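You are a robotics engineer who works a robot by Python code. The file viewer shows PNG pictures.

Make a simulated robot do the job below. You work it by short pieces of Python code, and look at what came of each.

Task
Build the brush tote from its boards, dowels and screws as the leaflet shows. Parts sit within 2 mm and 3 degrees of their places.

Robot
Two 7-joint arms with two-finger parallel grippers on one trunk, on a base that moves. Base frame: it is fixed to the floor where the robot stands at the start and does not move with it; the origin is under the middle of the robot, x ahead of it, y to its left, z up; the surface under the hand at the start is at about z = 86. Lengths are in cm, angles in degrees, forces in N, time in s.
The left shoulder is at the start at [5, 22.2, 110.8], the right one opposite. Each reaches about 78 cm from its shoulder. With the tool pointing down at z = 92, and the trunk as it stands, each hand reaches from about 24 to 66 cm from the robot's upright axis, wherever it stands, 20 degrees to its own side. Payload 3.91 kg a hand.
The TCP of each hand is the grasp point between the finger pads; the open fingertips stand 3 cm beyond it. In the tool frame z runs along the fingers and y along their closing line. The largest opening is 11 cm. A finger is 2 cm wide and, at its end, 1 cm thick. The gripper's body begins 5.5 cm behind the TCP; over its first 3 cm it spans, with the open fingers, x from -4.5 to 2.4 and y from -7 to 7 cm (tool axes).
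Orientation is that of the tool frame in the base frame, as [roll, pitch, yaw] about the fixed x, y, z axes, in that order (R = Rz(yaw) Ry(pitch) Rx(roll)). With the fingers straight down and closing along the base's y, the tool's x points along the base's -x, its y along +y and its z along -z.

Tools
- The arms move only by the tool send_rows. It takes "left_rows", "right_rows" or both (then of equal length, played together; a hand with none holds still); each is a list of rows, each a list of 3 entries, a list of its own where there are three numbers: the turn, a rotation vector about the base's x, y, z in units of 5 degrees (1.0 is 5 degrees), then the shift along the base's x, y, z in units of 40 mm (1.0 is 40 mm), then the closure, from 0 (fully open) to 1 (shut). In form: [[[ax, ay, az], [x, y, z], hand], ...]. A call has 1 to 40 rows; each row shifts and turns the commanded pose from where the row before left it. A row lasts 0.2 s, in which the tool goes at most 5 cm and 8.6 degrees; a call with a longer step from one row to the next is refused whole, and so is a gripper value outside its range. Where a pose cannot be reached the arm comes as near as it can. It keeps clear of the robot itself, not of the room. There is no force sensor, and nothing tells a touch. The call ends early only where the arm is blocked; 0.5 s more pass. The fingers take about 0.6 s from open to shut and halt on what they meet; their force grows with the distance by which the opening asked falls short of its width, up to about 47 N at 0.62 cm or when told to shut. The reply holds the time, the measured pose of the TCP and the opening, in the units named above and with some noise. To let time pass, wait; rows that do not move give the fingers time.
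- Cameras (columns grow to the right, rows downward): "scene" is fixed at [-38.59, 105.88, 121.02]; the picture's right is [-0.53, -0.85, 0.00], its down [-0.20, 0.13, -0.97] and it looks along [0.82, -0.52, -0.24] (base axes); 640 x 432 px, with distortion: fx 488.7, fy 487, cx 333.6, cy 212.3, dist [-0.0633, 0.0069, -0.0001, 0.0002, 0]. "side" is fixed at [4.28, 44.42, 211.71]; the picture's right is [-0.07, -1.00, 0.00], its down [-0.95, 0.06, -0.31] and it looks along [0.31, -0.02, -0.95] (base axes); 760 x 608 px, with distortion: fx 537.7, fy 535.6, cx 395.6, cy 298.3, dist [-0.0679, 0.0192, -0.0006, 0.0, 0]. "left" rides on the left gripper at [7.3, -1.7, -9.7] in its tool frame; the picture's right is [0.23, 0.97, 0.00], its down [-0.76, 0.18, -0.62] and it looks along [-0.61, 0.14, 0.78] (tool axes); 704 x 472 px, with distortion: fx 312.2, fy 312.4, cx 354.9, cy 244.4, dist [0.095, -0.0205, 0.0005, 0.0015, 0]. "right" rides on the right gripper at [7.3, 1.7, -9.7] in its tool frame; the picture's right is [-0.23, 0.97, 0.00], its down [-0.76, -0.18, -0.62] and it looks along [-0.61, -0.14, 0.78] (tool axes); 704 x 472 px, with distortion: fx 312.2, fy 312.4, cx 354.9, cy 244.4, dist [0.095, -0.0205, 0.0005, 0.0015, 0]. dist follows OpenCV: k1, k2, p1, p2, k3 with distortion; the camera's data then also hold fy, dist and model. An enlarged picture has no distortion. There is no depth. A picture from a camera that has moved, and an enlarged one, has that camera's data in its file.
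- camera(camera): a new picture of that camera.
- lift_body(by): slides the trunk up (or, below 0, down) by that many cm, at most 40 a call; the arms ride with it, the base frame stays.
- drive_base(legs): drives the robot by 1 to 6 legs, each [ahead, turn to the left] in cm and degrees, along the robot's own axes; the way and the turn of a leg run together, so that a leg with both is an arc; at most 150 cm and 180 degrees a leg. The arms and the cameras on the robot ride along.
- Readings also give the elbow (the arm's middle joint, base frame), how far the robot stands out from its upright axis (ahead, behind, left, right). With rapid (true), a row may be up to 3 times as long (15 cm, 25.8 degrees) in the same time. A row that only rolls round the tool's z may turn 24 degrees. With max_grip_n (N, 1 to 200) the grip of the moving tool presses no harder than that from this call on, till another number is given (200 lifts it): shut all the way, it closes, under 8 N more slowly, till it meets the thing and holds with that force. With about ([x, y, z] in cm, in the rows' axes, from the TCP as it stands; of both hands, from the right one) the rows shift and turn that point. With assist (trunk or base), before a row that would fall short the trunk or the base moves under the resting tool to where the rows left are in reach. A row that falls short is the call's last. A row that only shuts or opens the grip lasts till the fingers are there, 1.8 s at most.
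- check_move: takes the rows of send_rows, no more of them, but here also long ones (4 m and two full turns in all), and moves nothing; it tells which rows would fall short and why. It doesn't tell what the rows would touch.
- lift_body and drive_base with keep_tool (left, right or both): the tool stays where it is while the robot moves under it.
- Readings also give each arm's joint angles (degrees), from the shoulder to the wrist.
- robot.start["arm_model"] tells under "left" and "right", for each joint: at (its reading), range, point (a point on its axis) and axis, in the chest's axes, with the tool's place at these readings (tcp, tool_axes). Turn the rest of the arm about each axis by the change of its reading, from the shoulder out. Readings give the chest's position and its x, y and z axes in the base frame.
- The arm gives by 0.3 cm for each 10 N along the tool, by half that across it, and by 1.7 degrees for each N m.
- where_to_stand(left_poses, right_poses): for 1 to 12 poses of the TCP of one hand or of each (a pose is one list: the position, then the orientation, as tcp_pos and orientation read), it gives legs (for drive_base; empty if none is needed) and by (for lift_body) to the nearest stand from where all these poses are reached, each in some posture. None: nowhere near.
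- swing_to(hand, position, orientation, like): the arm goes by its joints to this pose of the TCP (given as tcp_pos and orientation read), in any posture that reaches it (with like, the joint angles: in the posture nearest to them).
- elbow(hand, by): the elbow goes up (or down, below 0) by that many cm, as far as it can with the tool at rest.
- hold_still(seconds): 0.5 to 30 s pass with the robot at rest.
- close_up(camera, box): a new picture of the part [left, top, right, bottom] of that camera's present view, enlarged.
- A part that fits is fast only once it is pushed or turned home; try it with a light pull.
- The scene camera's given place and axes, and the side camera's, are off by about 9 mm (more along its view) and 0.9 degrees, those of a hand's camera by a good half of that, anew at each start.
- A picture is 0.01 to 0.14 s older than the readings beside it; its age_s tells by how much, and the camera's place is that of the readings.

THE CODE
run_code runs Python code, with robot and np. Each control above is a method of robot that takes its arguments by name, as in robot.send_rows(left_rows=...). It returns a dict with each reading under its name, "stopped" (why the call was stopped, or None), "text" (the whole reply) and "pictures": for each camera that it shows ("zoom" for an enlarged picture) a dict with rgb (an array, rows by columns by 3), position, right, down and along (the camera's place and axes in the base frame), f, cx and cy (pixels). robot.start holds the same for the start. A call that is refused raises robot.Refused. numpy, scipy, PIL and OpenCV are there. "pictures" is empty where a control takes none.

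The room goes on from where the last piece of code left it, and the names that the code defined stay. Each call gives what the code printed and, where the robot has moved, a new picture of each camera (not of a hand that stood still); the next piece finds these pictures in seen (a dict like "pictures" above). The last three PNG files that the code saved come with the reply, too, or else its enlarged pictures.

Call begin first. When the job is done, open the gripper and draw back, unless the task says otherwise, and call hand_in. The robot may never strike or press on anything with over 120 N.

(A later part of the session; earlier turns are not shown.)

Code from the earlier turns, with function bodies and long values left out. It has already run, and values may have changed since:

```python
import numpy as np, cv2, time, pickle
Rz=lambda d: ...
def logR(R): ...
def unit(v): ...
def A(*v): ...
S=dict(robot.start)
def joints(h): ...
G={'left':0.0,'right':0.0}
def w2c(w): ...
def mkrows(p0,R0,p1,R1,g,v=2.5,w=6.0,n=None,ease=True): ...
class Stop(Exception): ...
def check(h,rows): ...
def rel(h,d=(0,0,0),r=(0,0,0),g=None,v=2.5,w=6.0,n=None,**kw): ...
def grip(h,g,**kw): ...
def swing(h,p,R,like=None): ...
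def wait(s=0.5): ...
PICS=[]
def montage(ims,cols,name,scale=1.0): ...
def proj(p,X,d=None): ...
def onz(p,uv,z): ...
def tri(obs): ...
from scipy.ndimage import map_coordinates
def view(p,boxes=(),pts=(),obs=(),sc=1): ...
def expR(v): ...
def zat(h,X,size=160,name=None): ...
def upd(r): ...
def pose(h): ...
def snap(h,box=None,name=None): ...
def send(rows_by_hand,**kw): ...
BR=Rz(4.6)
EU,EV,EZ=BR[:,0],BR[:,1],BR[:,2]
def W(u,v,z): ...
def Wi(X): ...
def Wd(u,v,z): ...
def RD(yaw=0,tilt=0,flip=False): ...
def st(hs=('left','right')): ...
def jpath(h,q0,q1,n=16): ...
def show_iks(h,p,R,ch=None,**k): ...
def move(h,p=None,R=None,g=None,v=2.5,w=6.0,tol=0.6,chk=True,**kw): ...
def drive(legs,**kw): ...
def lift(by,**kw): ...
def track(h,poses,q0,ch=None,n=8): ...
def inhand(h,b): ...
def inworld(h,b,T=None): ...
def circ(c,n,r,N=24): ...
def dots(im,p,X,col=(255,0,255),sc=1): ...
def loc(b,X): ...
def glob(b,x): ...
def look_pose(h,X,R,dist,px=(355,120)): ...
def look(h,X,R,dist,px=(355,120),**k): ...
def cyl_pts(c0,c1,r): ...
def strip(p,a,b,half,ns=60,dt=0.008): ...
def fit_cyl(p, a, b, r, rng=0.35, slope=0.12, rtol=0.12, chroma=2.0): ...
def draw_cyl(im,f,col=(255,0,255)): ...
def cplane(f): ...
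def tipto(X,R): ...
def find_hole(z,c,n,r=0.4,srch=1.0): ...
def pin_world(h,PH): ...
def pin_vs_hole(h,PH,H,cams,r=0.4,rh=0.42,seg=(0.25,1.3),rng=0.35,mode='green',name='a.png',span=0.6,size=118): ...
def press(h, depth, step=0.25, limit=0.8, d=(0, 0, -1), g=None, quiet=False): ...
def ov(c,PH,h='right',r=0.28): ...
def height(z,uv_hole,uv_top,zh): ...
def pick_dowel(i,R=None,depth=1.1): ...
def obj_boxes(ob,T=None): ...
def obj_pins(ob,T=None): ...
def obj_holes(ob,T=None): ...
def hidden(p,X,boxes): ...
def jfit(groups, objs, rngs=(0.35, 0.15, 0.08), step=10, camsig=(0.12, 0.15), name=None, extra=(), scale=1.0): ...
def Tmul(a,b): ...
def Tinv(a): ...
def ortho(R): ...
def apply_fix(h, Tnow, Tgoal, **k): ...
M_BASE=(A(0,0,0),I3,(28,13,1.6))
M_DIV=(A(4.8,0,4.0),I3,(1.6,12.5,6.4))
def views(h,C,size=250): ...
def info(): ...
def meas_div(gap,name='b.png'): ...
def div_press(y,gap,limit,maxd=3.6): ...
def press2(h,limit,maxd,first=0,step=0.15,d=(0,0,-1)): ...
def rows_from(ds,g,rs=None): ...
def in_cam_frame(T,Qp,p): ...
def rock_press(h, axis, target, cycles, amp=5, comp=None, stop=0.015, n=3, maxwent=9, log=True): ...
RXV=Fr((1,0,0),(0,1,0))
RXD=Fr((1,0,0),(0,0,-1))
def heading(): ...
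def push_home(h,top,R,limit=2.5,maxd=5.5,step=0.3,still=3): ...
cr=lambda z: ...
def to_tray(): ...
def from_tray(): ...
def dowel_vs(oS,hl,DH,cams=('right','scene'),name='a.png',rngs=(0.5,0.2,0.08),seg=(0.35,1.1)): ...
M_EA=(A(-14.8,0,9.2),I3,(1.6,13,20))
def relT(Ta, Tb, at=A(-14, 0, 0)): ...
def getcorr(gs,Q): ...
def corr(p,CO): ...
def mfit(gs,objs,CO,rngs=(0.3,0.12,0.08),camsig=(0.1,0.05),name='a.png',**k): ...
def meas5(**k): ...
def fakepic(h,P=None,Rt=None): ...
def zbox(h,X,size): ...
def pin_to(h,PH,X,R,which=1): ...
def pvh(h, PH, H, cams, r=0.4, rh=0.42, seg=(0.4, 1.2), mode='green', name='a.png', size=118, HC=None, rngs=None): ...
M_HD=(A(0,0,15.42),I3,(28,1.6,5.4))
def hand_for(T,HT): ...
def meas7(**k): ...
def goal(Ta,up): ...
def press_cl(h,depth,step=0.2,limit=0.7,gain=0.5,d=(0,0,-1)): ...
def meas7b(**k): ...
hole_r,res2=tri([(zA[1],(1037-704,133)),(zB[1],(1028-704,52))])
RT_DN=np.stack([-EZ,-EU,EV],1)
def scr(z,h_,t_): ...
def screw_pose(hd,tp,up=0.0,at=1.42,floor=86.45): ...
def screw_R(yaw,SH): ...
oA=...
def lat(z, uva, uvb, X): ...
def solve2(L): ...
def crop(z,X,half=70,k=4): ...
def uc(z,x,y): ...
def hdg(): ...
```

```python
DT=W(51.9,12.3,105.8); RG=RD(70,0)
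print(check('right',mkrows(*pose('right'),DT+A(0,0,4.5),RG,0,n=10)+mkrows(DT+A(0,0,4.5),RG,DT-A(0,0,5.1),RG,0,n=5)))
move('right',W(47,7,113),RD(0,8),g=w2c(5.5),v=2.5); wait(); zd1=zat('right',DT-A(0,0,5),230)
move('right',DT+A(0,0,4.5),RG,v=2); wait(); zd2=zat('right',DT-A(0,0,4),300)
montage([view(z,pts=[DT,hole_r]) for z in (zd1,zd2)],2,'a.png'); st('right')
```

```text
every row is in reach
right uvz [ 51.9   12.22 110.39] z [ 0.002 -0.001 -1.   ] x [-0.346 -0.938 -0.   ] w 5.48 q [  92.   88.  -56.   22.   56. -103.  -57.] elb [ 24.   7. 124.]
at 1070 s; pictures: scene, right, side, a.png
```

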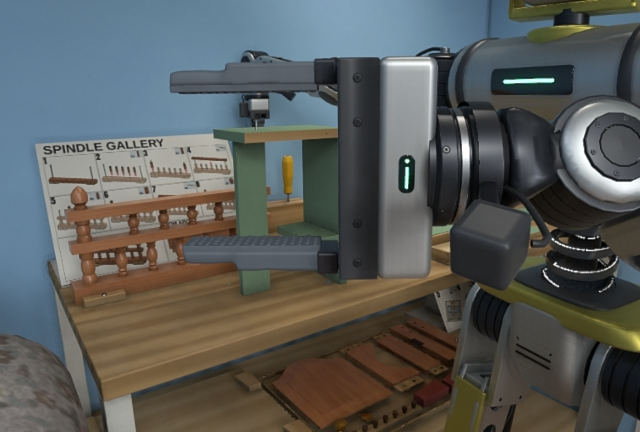

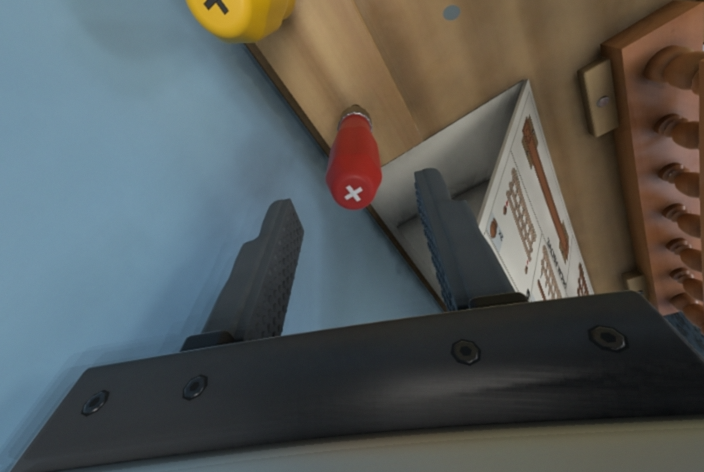

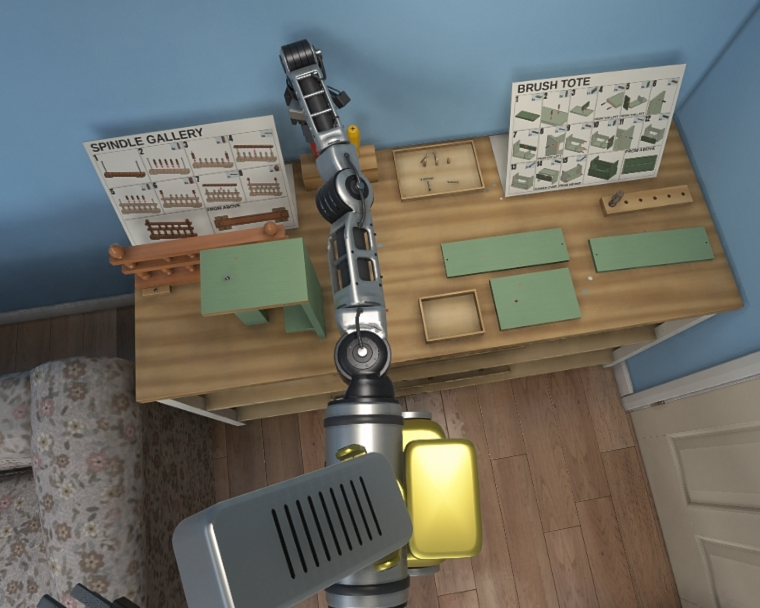

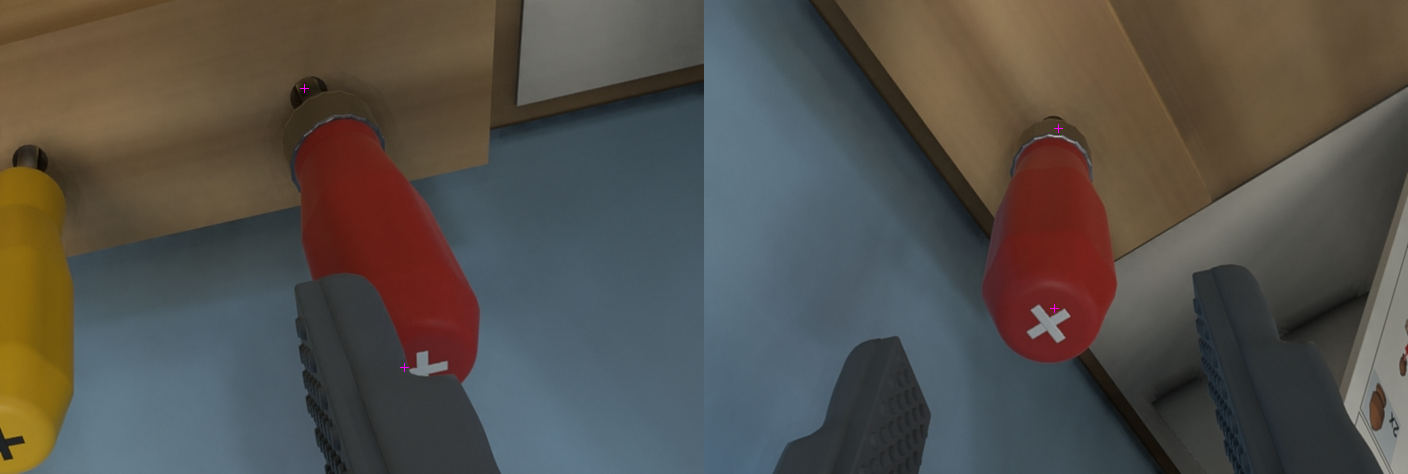

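```python
X1,e=tri([(zd1,(426,369)),(zd2,(344.5,323.5))]); print(Wi(X1),e)
def white_c(z,X,win=45):
    u,v=proj(z,X)[0].round().astype(int); w=np.asarray(z['rgb'])[max(0,v-win):v+win,max(0,u-win):u+win].astype(float); m=(w[...,1]>0.8*w[...,0])&(w[...,1]>120)&(w[...,2]<1.15*w[...,0])
    n,lab,stt,cen=cv2.connectedComponentsWithStats(m.astype(np.uint8)); k=1+stt[1:,4].argmax(); return cen[k]+A(max(0,u-win),max(0,v-win))
def driver_axis(X1,yaws=(70,-20)):
    obs=[];F=[];ims=[]
    for y in yaws:
        move('right',X1+A(0,0,4.2),RD(y,0),v=1.5,w=8); wait(); z=zat('right',X1-A(0,0,4),260); obs.append((z,white_c(z,X1)))
        f=fit_cyl(z,X1-A(0,0,5.5),X1-A(0,0,2.0),1.48,rng=0.35,slope=0.06,rtol=0.08); F.append(f); print('  r %.3f off %.3f tilt %.2f score %.1f'%(f['r'],f['off'],f['tilt'],f['score']))
        ims.append(draw_cyl(view(z),f))
    X,e=tri(obs); (n1,o1),(n2,o2)=cplane(F[0]),cplane(F[1]); ax=unit(np.cross(n1,n2)); ax*=np.sign(ax[2])
    mid=np.linalg.solve(np.array([n1,n2,EZ]),A(n1@o1,n2@o2,X[2]-3.7)); print('  top',Wi(X).round(2),e.round(3),'mid',Wi(mid).round(2),'axis',(BR.T@ax).round(3))
    montage(ims,2,'a.png'); return X,mid,ax
DT,DM,DAX=driver_axis(X1)
```

```text
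[ 52.358  12.77  105.434] [0.057 0.057]
  r 1.539 off 0.158 tilt -0.02 score 3.8
  r 1.557 off -0.351 tilt 0.48 score 6.1
  top [ 52.2   12.55 105.55] [0.011 0.011] mid [ 52.04  12.57 101.85] axis [0.005 0.007 1.   ]
at 1075 s; pictures: scene, right, side, a.png
```

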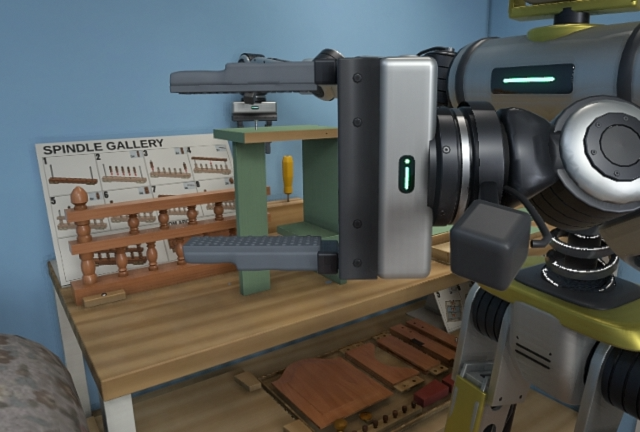

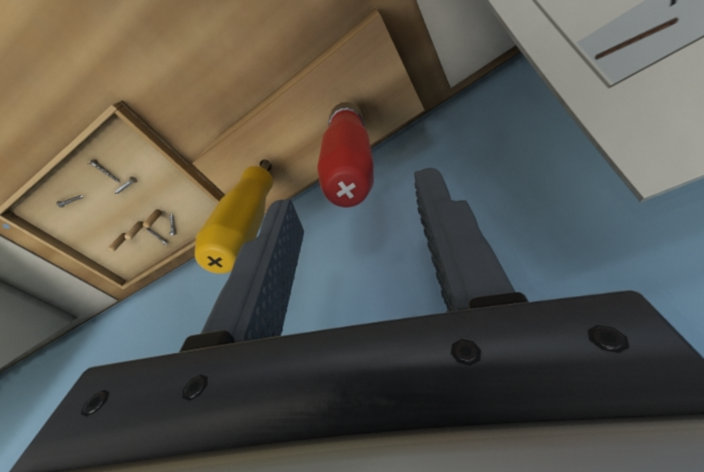

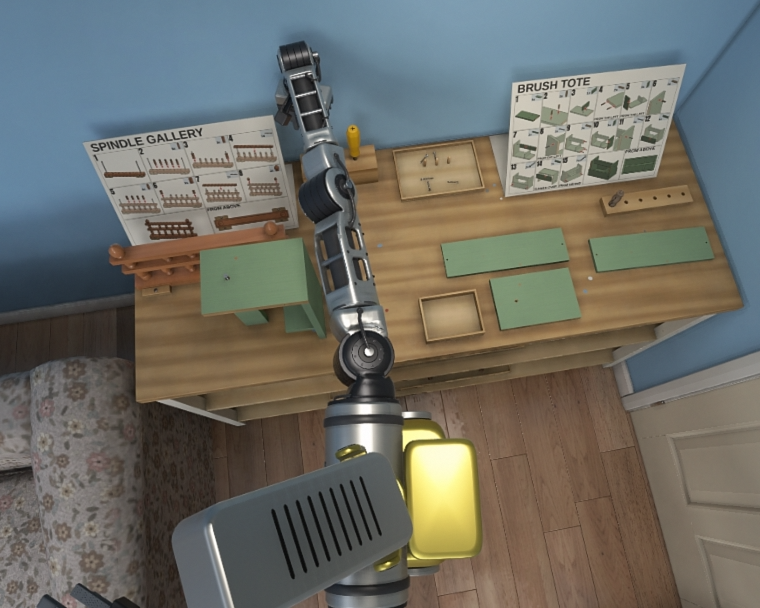

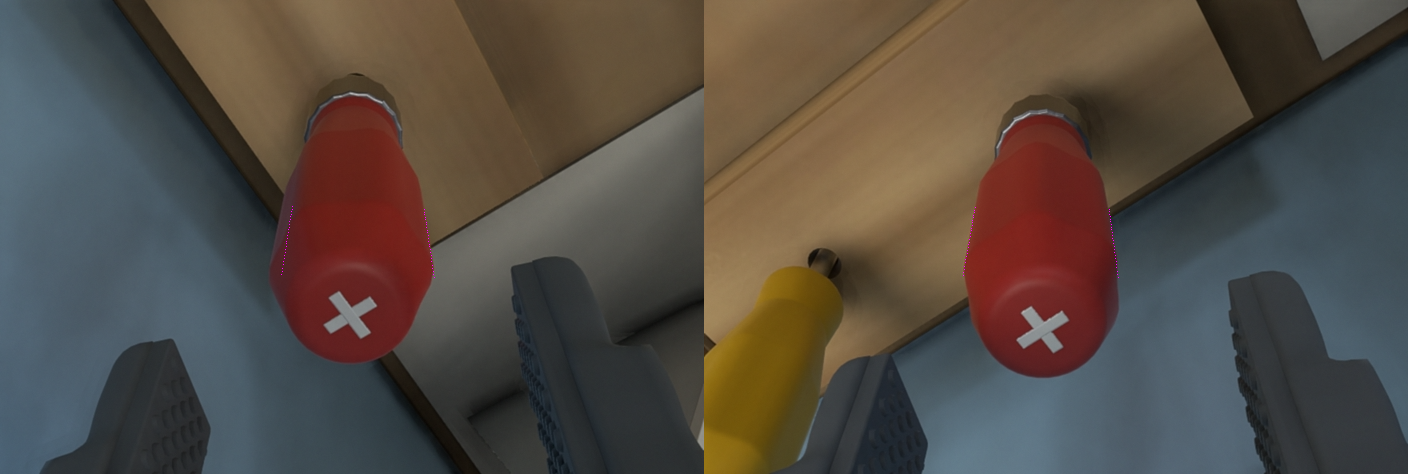

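```python
z1,z2=[p for p in PICS if p['cam']=='right' and p['box'] is not None][-2:]
def ang(d): return np.degrees(np.arctan2(d@EV,d@EU))
for z,arms in((z1,[((324,332),(375,301)),((332,294),(367,335))]),(z2,[((316,345),(364,316)),((321,309),(358,349))])):
    print('arms',[round(ang(np.diff(onz(z,a,DT[2]),axis=0)[0])%180,1) for a in arms],'lateral',round((ang(DT-z['o'])+90)%180,1))
    for zz in(2.5,):
        I,t,n=strip(z,DT-A(0,0,5),DT-A(0,0,2.2),2.1); red=(I[...,0]/(I.sum(2)+1)).mean(0); m=t[red>0.5]; print('  half width',(m.max()-m.min())/2,'centre',(m.max()+m.min())/2)
```

```text
arms [np.float64(1.3), np.float64(94.0)] lateral 145.7
  half width 1.4800000000000013 centre 0.1400000000000019
arms [np.float64(90.8), np.float64(5.4)] lateral 53.9
  half width 1.5360000000000014 centre -0.07599999999999829
at 1075 s; pictures: none, as the robot has not moved
```

```python
RG=RD(92,0); DG=DT-A(0,0,4.9)-Wd(0.03,0,0)
move('right',DT+A(0,0,4.2),RG,v=1.5,w=8)
move('right',DG+A(0,0,1.5),RG,v=1.2); move('right',DG,RG,v=0.6); wait(); snap('right'); print(Wi(pose('right')[0]),Wi(DG))
za=snap('right')
grip('right',w2c(3.6)); print(grip('right',1.0,max_grip_n=200)); wait(); zb=snap('right'); PDG=pose('right'); QDG=joints('right')
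done,lag=press('right',7.8,step=1.3,limit=0.4,d=(0,0,1)); wait()
zc=zat('right',pose('right')[0]-A(0,0,13),170); montage([za,zb,zc],2,'a.png'); st('right')
```

```text
[ 52.136  12.714 100.637] [ 52.165  12.548 100.649]
2.68
press (sent,lag): [(1.3, 0.07), (2.6, -0.09), (3.9, -0.06), (5.2, -0.05), (6.5, 0.0), (7.8, -0.1)] side [-0.02  0.    0.  ]
right uvz [ 52.11  12.65 108.39] z [ 0.     0.005 -1.   ] x [ 0.031 -1.    -0.005] w 2.65 q [  77.   86.  -43.   18.   57. -100.  -80.] elb [ 24.   8. 124.]
at 1088 s; pictures: scene, right, side, a.png
```

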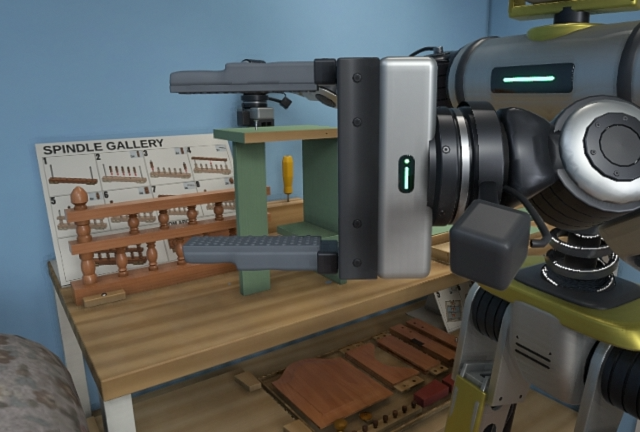

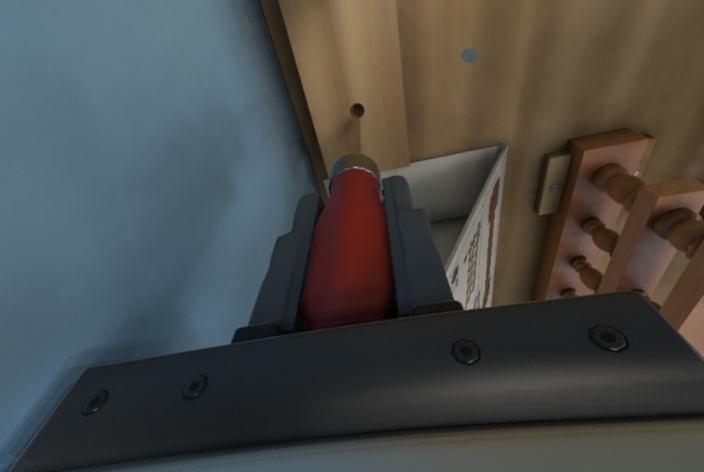

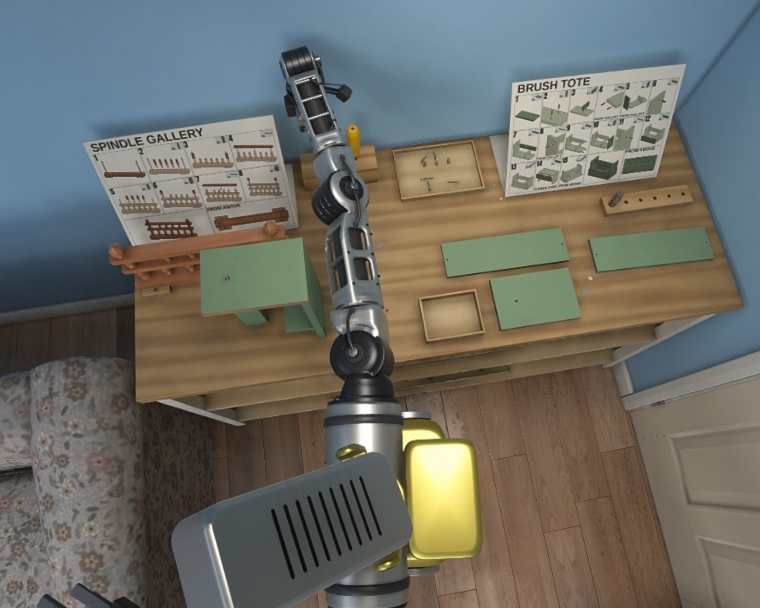

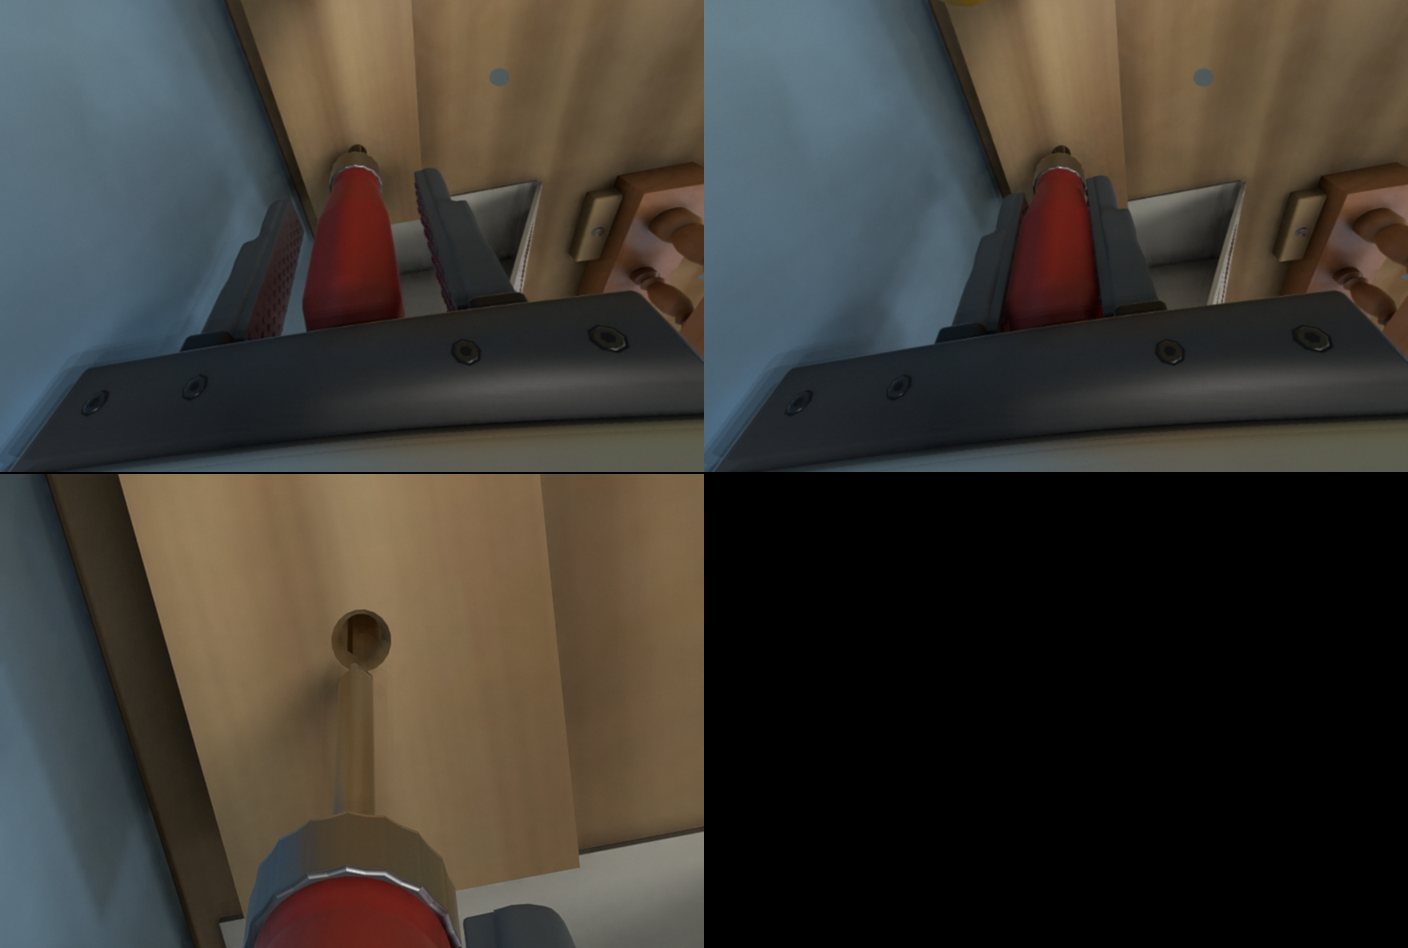

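```python
rel('right',A(0,0,1.0)-EU*2,v=1)
move('right',W(36,6,112),RD(80,0),v=2)
drive([[0,50-hdg()]]); st()
DRV=[A(0,0,8),A(0,0,13.9)]
HS=W(14.9,31.6,115.7); Pd=HS+A(0,0,1.65+13.9+1.5)
show_iks('right',Pd,RD(76,0),n=8)
wp=[(W(24,-8,122),RD(60,10)),(W(18,12,134),RD(76,5)),(Pd+A(0,0,1),RD(76,0)),(Pd,RD(76,0))]
for t in track('right',wp,joints('right')): print(t)
rows=[]; a_=pose('right')
for b_ in wp: rows+=mkrows(*a_,*b_,1,n=5,ease=False); a_=b_
print(check('right',rows)[:300])
print(track('left',[(W(2,38,104),RXV),(W(3,33,104),RXD),(W(13.5,33,104),RXD)],joints('left')))
```

```text
robot [-28.5   6.  123.2] 50.1 None
left uvz [ -6.71  56.09 117.21] z [0.937 0.35  0.   ] x [-0.35   0.937  0.002] w 7.94 q [  27.   43.  -24.  123. -152.   33.  115.] elb [-50.  46. 104.]
right uvz [ 25.63 -29.02 112.19] z [-0.002  0.006 -1.   ] x [-0.68  -0.733 -0.003] w 2.65 q [ 66. 136. -74.  94. 107. -88. -37.] elb [ -3. -32. 132.]
   margin 7 [ 134.   25. -108.   65.  125. -108.   14.] elbow [ 13.   4. 142.] clear (12.1, 'asm', 12) path (0.5, 'asm', 14)
   margin 5 [ 131.   25. -103.   65.  -59.  110. -164.] elbow [ 14.   5. 141.] clear (12.1, 'asm', 12) path (-0.2, 'leaf', 12)
(11, [58, 126, -40, 113, 118, -93, -11])
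(14, [-2, 133, 30, 96, 138, -99, 0])
(-1, [-50, 147, 80, 65, 120, -112, 16])
(-1, [-51, 147, 81, 66, 119, -111, 17])
right hand would fall short: row 15 (row 15: joint 2, 6 at its end (1 is at the shoulder); short by 4.1 cm and 1.0 degrees; another posture of the arm reaches the last pose; with assist the robot looks for a place from which the rows are in reach)
[(14, [7, 14, -32, 115, -135, 26, 64]), (11, [-8, -12, -23, 118, -135, 41, 127]), (7, [9, -16, -29, 95, -141, 30, 135])]
at 1093 s; pictures: scene, right, left, side
```

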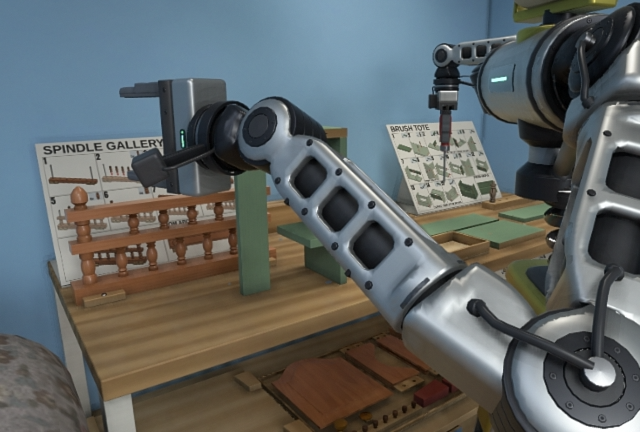

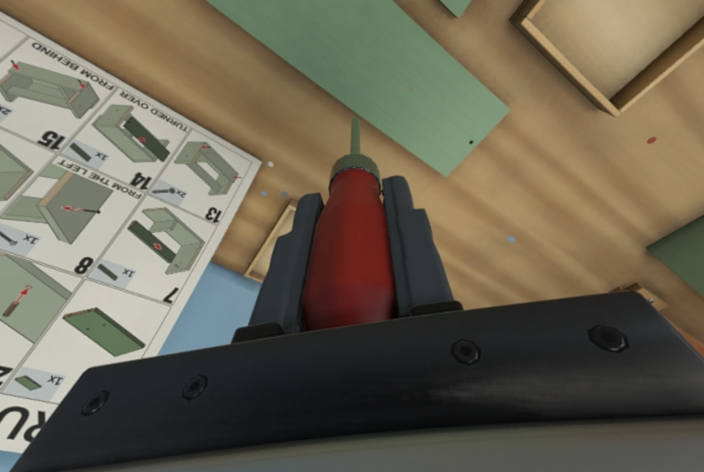

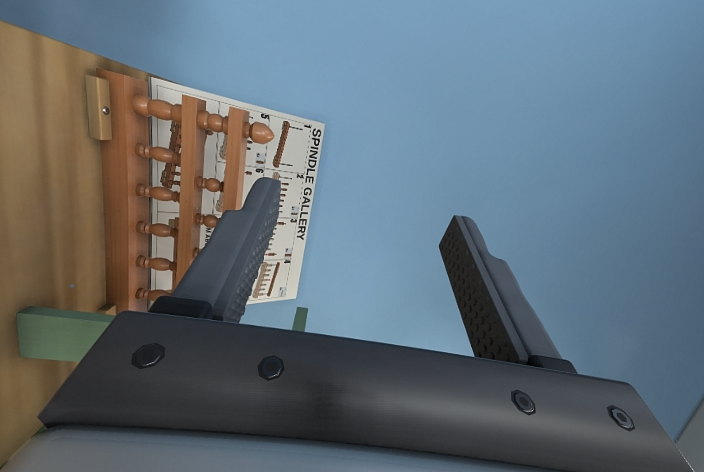

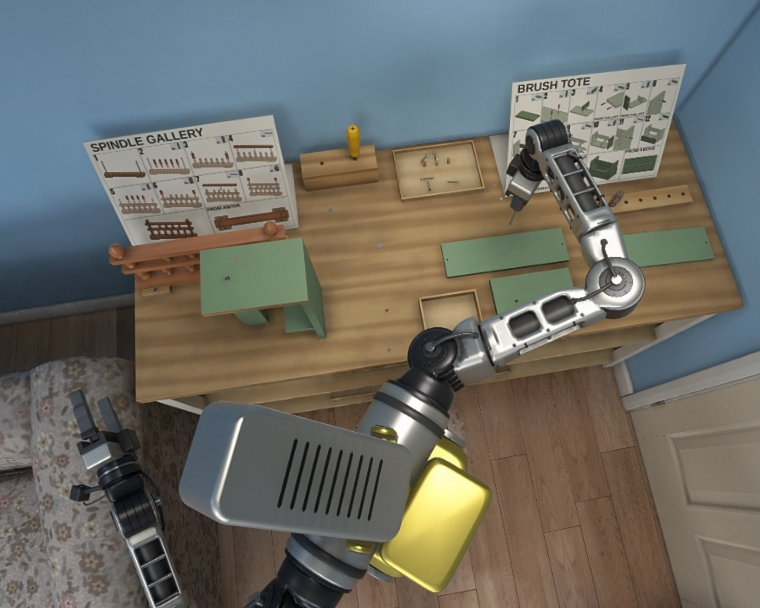

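```python
r=upd(robot.elbow(hand='right',by=-14)); st('right')
qa=joints('left'); qb=qa.copy(); qb[4]+=180; qb[5]*=-1; qb[6]-=180; print(jpath('left',qa,qb))
swing('left',*pose('left'),like=qb); st('left')
wp=[(W(24,0,114),RD(60,10)),(W(21,8,126),RD(70,10)),(W(18,12,134),RD(76,5)),(Pd+A(0,0,1),RD(76,0)),(Pd,RD(76,0))]
for t in track('right',wp,joints('right')): print(t)
def chk(h,wp,n=5):
    rows=[]; a_=pose(h)
    for b_ in wp: rows+=mkrows(*a_,*b_,G[h],n=n,ease=False); a_=b_
    t=check(h,rows); print(t[:300]); return 'every row' in t
chk('right',wp)
wl=[(W(0,42,106),RXV),(W(3,33,104),RXD),(W(13.5,33,104),RXD)]
print(track('left',wl,joints('left'))); chk('left',wl)
```

```text
right uvz [ 25.67 -29.03 112.2 ] z [-0.002  0.006 -1.   ] x [-0.679 -0.734 -0.003] w 2.65 q [ 103.  129.  -76.   94.   83. -115.  -34.] elb [  0. -33. 119.]
(15.3, 'asm', 12)
left uvz [ -6.79  56.03 117.3 ] z [0.936 0.352 0.008] x [-0.352  0.936  0.003] w 7.94 q [ 27.  44. -25. 123.  27. -32. -63.] elb [-50.  46. 104.]
(7, [71, 107, -55, 121, 103, -91, 7])
(-1, [113, 78, -70, 110, 109, -115, 18])
(-1, [152, 60, -110, 96, 124, -115, 14])
(2, [134, 23, -109, 63, 126, -109, 12])
(6, [134, 24, -109, 65, 125, -108, 14])
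every row is in reach
[(21, [23, 35, -46, 117, 24, -15, -73]), (25, [-1, 2, -32, 118, 37, -31, -32]), (17, [16, -6, -39, 95, 29, -23, -21])]
every row is in reach
at 1100 s; pictures: scene, side
```

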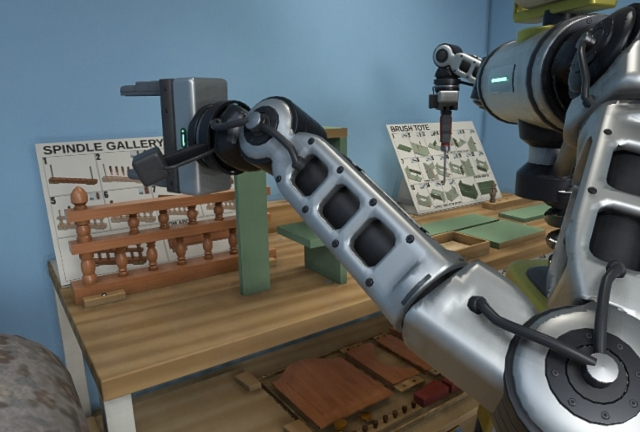

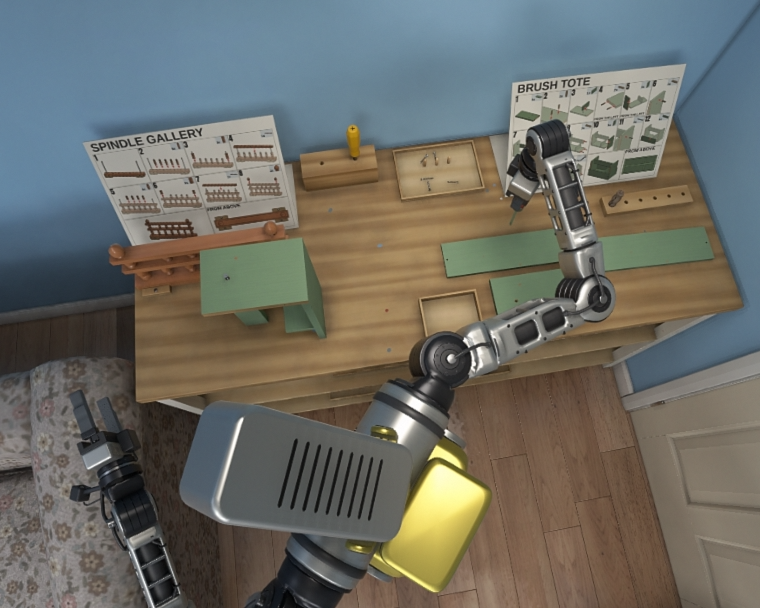

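```python
move('left',W(0,42,106),RXV,v=2.5); move('left',W(3,33,104),RXD,v=2.5,g=w2c(7.6)); wait()
oA=dict(T=(HS-oA['T'][1]@A(-15.6,0,14),oA['T'][1]),boxes=[M_EA,M_BASE,M_DIV,M_HD],sig=A(.5,.5,.3,.2,.2,1))
p=snap('left'); Ts,Q=jfit([[p]],[oA],rngs=(0.6,0.3,0.12,0.08),camsig=(0.01,0.01),name='a.png'); TA=Ts[0]; print(Wi(TA[0]),BR.T@logR(TA[1]@RT_DN.T),Wi(glob(TA,A(-4,0,15.42))))
```

```text
jfit edges 168 pins 0 holes 0 med 0.021 inl 0.71
[ 14.702  17.789 100.15 ] [ 0.28   0.173 -1.187] [ 15.033  33.186 104.225]
at 1106 s; pictures: scene, left, side, a.png
```

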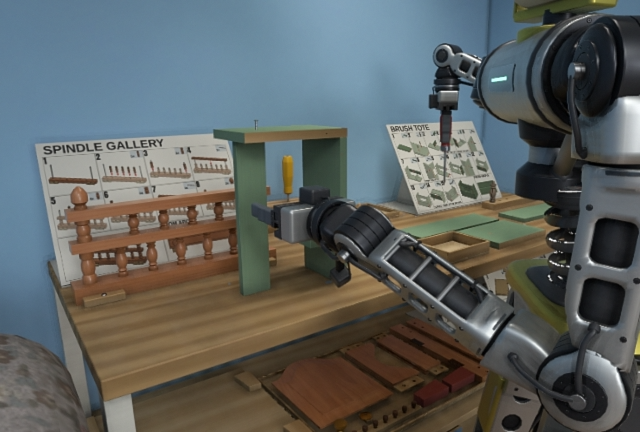

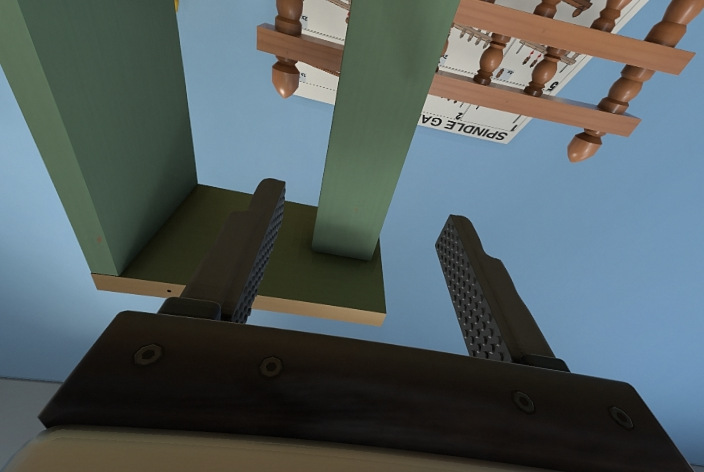

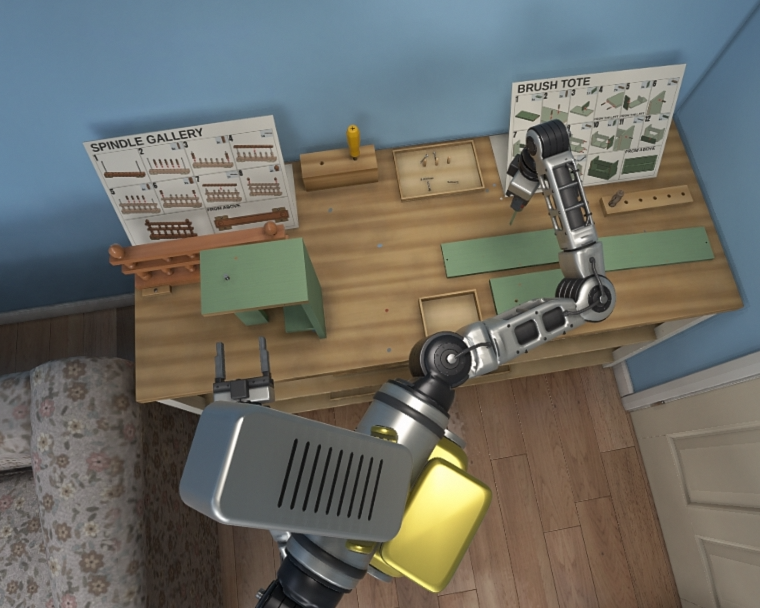

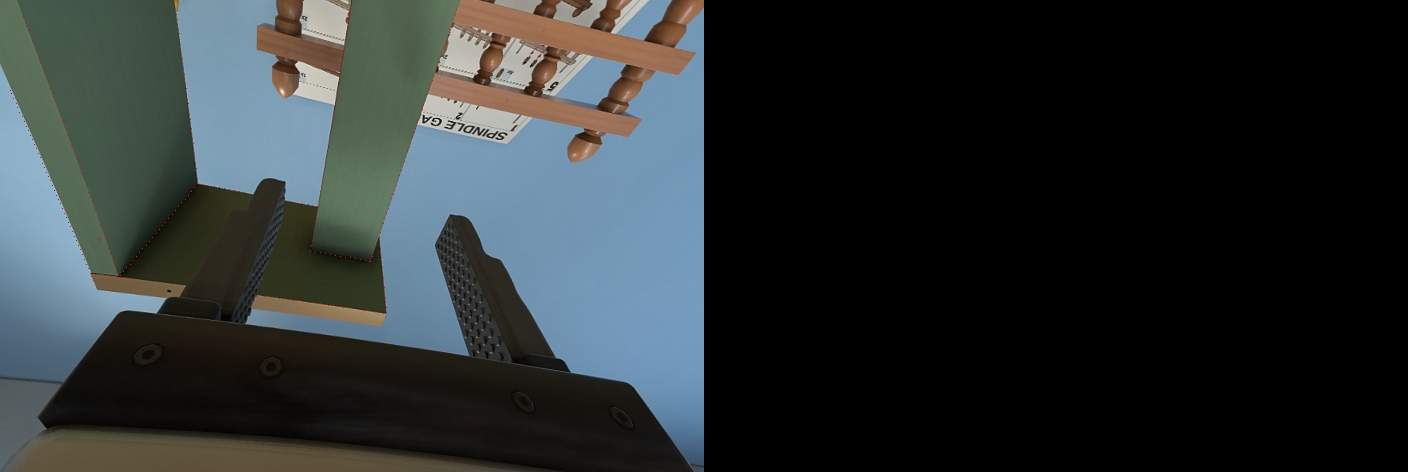

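```python
Rg=Rz(-1.0)@RXD; Pg=glob(TA,A(-4,0.6,15.42))
move('left',Pg-Rg[:,2]*4,Rg,v=1.5); move('left',Pg,Rg,v=1); wait(); snap('left')
p=snap('left'); Ts,Q=jfit([[p]],[dict(oA,T=TA,sig=A(.3,.3,.1,.1,.1,.2))],rngs=(0.3,0.12,0.08),camsig=(0.01,0.01)); e=glob(Ts[0],A(-4,0.6,15.42))-pose('left')[0]; print(BR.T@e)
rel('left',EV*np.clip(e@EV,-0.3,0.3),n=1)
grip('left',w2c(6.0)); print(grip('left',1.0,max_grip_n=200)); wait()
for p_,R_ in wp: move('right',p_,R_,v=2.5)
wait(); st()
tip=pin_world('right',DRV)[1]
z=zat('scene',HS+A(0,0,4),107); zr=zat('right',HS+A(0,0,2),118); montage([view(x,pts=[tip,HS+A(0,0,1.65)]) for x in (zr,z)],2,'a.png')
```

```text
jfit edges 101 pins 0 holes 0 med 0.004 inl 0.99
[ 0.047 -0.036 -0.06 ]
5.49
left uvz [ 14.39  33.2  104.13] z [ 1.    -0.016  0.006] x [ 0.006 -0.001 -1.   ] w 5.5 q [ 19.  -6. -40.  93.  31. -22. -21.] elb [-32.  30.  96.]
right uvz [ 14.95  31.52 132.6 ] z [-0.001 -0.005 -1.   ] x [-0.241 -0.97   0.005] w 2.65 q [ 134.   24. -110.   65.  127. -107.   13.] elb [ 13.   5. 142.]
at 1122 s; pictures: scene, right, left, side, a.png
```

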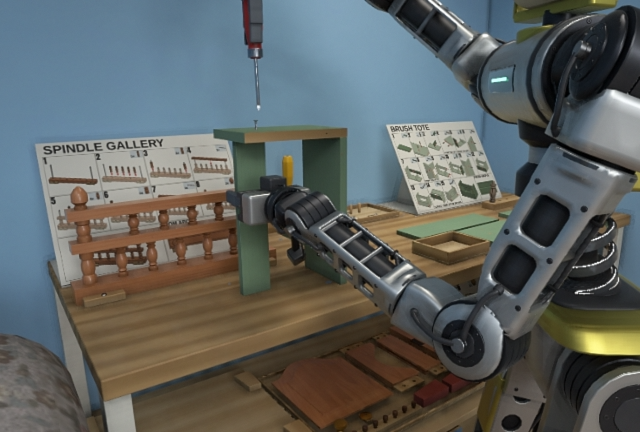

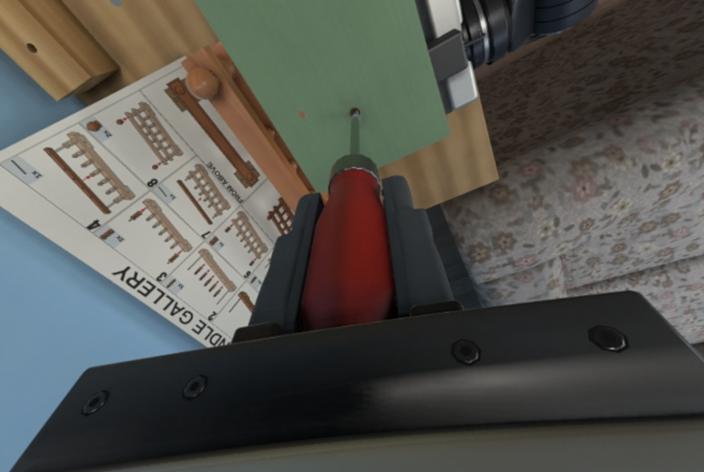

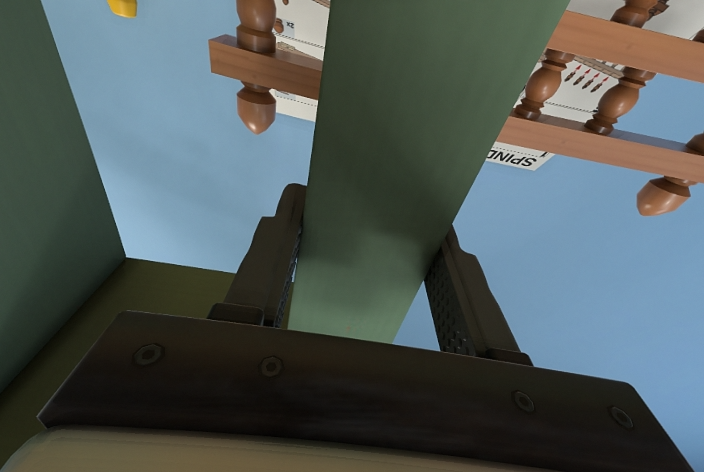

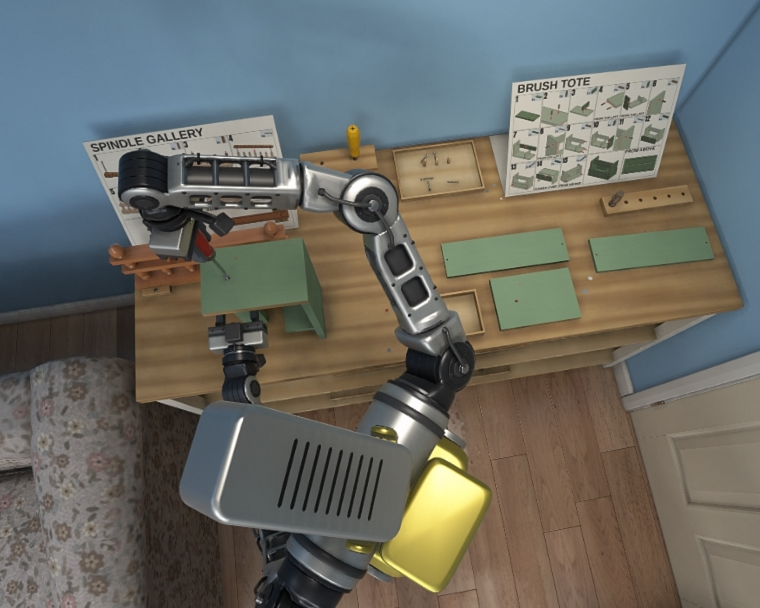

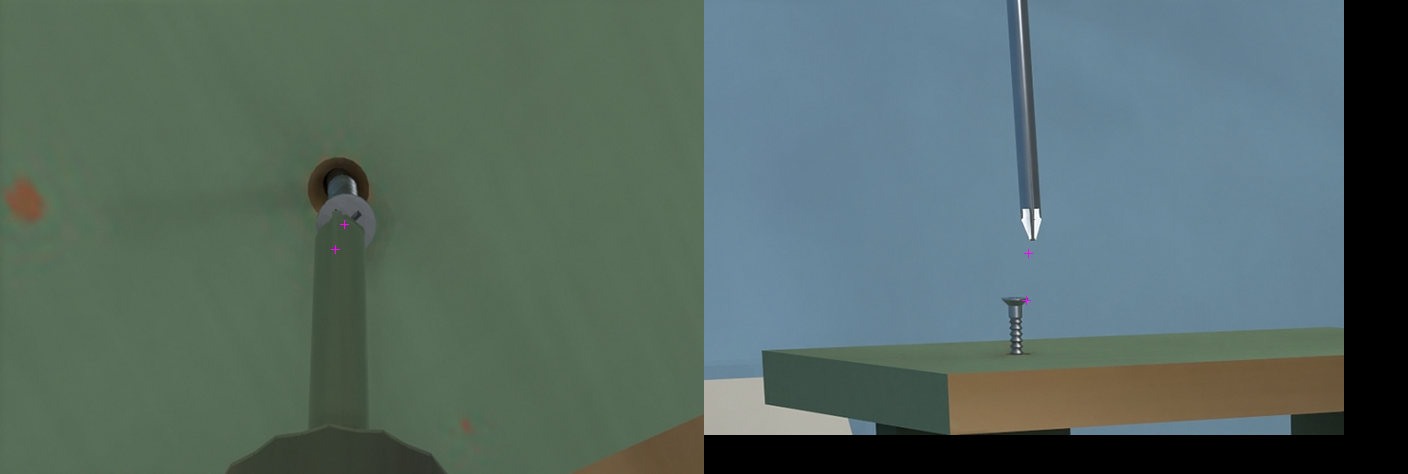

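```python
def spin_rows(deg,step=20,g=1.0,dz=0):
    n=int(np.ceil(abs(deg)/step)); return [[[0,0,deg/n/5],[0,0,dz/n/4],g] for _ in range(n)]
for dg in(175,-150): print(dg,check('right',spin_rows(dg,8))[:200])
def shank(z,X,L=(1.2,5.5)):
    f=fit_cyl(z,X+A(0,0,L[0]),X+A(0,0,L[1]),0.28,rng=0.7,slope=0.1,rtol=0.15); d=unit(f['b']-f['a']); a=f['a']-d*L[0]
    # tip: last row along the axis that differs from the background beside it
    t=np.linspace(-1.2,1.0,221); P=a+t[:,None]*d; im=np.asarray(z['rgb']).astype(np.float32)
    def smp(P): uv=proj(z,P); return np.stack([map_coordinates(im[...,k],[uv[:,1],uv[:,0]],order=1,mode='nearest') for k in range(3)],-1)
    df=np.max([np.linalg.norm(smp(P+f['n']*o)-(smp(P+f['n']*0.6)+smp(P-f['n']*0.6))/2,axis=1) for o in(-0.05,0,0.05)],0)
    i=len(t)-1
    while i>0 and df[max(0,i-8):i].max()>18: i-=1
    return P[i],d,f
logs=[];ims=[]
for dg in(0,90,80,-260,-55,145):
    if dg: send({'right':spin_rows(dg,8)}); wait()
    z=zat('scene',HS+A(0,0,6),107); P,R=pose('right'); tp_,d_,f=shank(z,pin_world('right',DRV)[1]+A(0,0,0.4))
    logs.append((P,R,tp_,d_,f['n'],joints('right'))); print(round(joints('right')[6]),Wi(P).round(2),'lat %.3f z %.3f tilt %.2f r %.3f sc %.1f'%((tp_-HS)@f['n'],tp_[2],np.degrees(d_@f['n']),f['r'],f['score']))
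    ims.append(draw_cyl(view(z,pts=[tp_]),f)[:,200:440])
montage(ims,6,'a.png')
```

```text
175 every row is in reach
-150 every row is in reach
13 [ 14.87  31.6  132.56] lat -0.240 z 119.074 tilt 1.44 r 0.292 sc 7.4
-76 [ 14.94  31.51 132.61] lat 0.251 z 119.081 tilt 0.12 r 0.291 sc 7.3
-154 [ 14.96  31.49 132.57] lat 0.716 z 119.040 tilt -1.38 r 0.296 sc 7.3
98 [ 14.92  31.58 132.69] lat 0.326 z 119.080 tilt -0.18 r 0.294 sc 7.1
153 [ 14.88  31.61 132.64] lat 0.726 z 119.031 tilt -1.28 r 0.297 sc 7.1
15 [ 14.86  31.58 132.64] lat -0.231 z 119.041 tilt 1.50 r 0.292 sc 7.5
at 1143 s; pictures: scene, side, a.png
```

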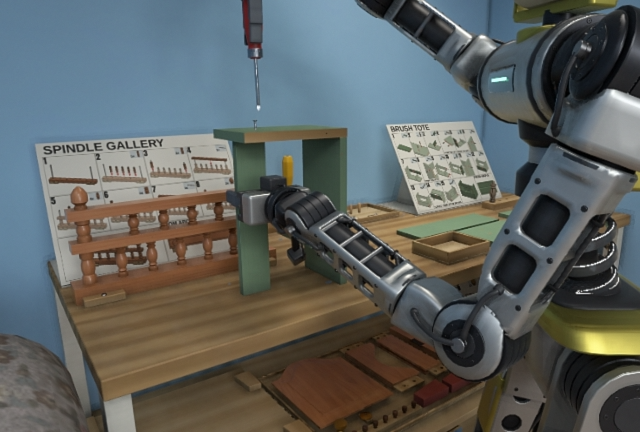

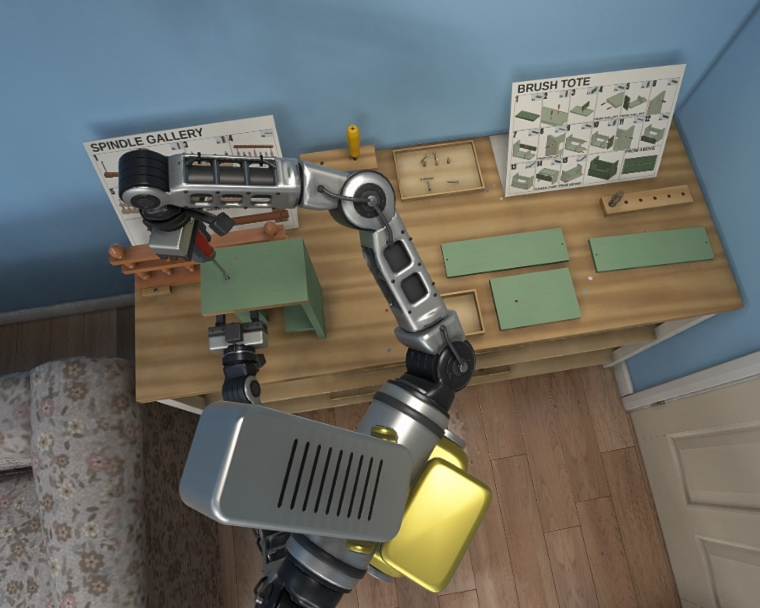

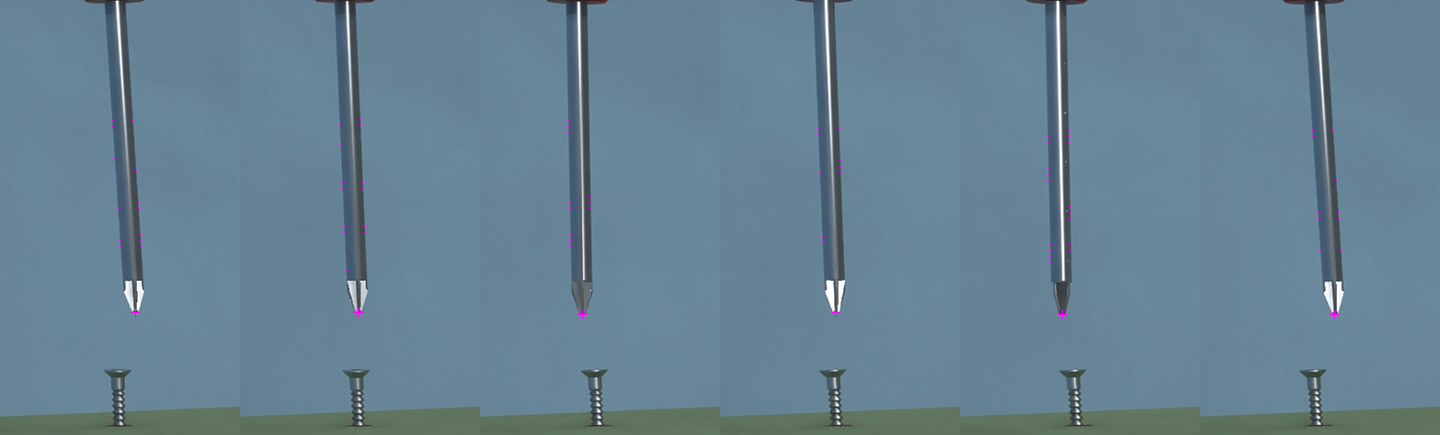

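```python
def fit_driver(logs,c0):
    M=np.array([[1,l[4]@l[1][:,0],l[4]@l[1][:,1]] for l in logs]); y1=np.array([(l[2]-c0)@l[4] for l in logs]); y2=np.array([-l[3]@l[4] for l in logs])
    a=np.linalg.lstsq(M,y1,rcond=None)[0]; b=np.linalg.lstsq(M,y2,rcond=None)[0]; print(a.round(3),(M@a-y1).round(3),np.degrees(b).round(2),np.degrees(M@b-y2).round(2))
    return A(a[1],a[2],13.85),unit(A(b[1],b[2],1))
DTIP,DDIR=fit_driver(logs,HS); print(DTIP,DDIR)
CMD={}
def drv_R(yaw):
    R=RD(yaw,0); a=np.cross(R@DDIR,-EZ); return expR(np.degrees(a))@R
# exact commanded orientation is tracked from here on
RCMD=drv_R(76)
move('right',HS+A(0,0,2.6)-RCMD@DTIP,RCMD,v=0.6); wait()
def spin(deg,dz=0,step=8.0,d=(0,0,0)):
    global RCMD
    n=int(np.ceil(abs(deg)/step)); rows=[]; dd=(np.array(d,float)+A(0,0,dz))/n
    for i in range(n):
        R2=Rz(deg/n)@RCMD; rows.append([[0,0,deg/n/5],((RCMD@DTIP-R2@DTIP+dd)/4).tolist(),1.0]); RCMD=R2
    r=send({'right':rows})
    if r['stopped'] or 'short' in r['text']: print(r['text'][-300:]); raise Stop('spin')
    return r
logs2=[];ims=[]
for dg in(0,90,80,-260,-55,145):
    if dg: spin(dg); wait()
    z=zat('scene',HS+A(0,0,5),107); P,R=pose('right'); tp_,d_,f=shank(z,HS+A(0,0,2.9))
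    logs2.append((P,R,tp_,d_,f['n'],joints('right'))); print(round(joints('right')[6]),Wi(P+R@DTIP).round(2),'lat %.3f z %.3f tilt %.2f r %.3f sc %.1f'%((tp_-HS)@f['n'],tp_[2],np.degrees(d_@f['n']),f['r'],f['score']))
zr=zat('right',HS+A(0,0,2),118); montage([crop(zr,HS+A(0,0,2),80),crop(z,HS+A(0,0,1.5),80)],2,'a.png')
```

```text
[0.271 0.472 0.163] [ 0.014 -0.026  0.036 -0.008 -0.021  0.005] [-0.    1.38  0.49] [-0.01 -0.03  0.03 -0.03  0.    0.04]
[ 0.472  0.163 13.85 ] [0.024 0.009 1.   ]
16 [ 15.11  31.65 118.36] lat 0.411 z 118.590 tilt -0.16 r 0.291 sc 7.4
-74 [ 15.    31.52 118.4 ] lat 0.356 z 118.530 tilt -0.09 r 0.292 sc 7.0
-153 [ 15.03  31.62 118.43] lat 0.297 z 118.590 tilt 0.20 r 0.295 sc 7.2
98 [ 15.14  31.66 118.31] lat 0.195 z 118.590 tilt 0.24 r 0.292 sc 7.3
152 [ 15.06  31.73 118.47] lat 0.226 z 118.610 tilt 0.41 r 0.295 sc 7.1
16 [ 15.    31.72 118.26] lat 0.424 z 118.530 tilt -0.42 r 0.292 sc 7.4
at 1165 s; pictures: scene, right, left, side, a.png
```

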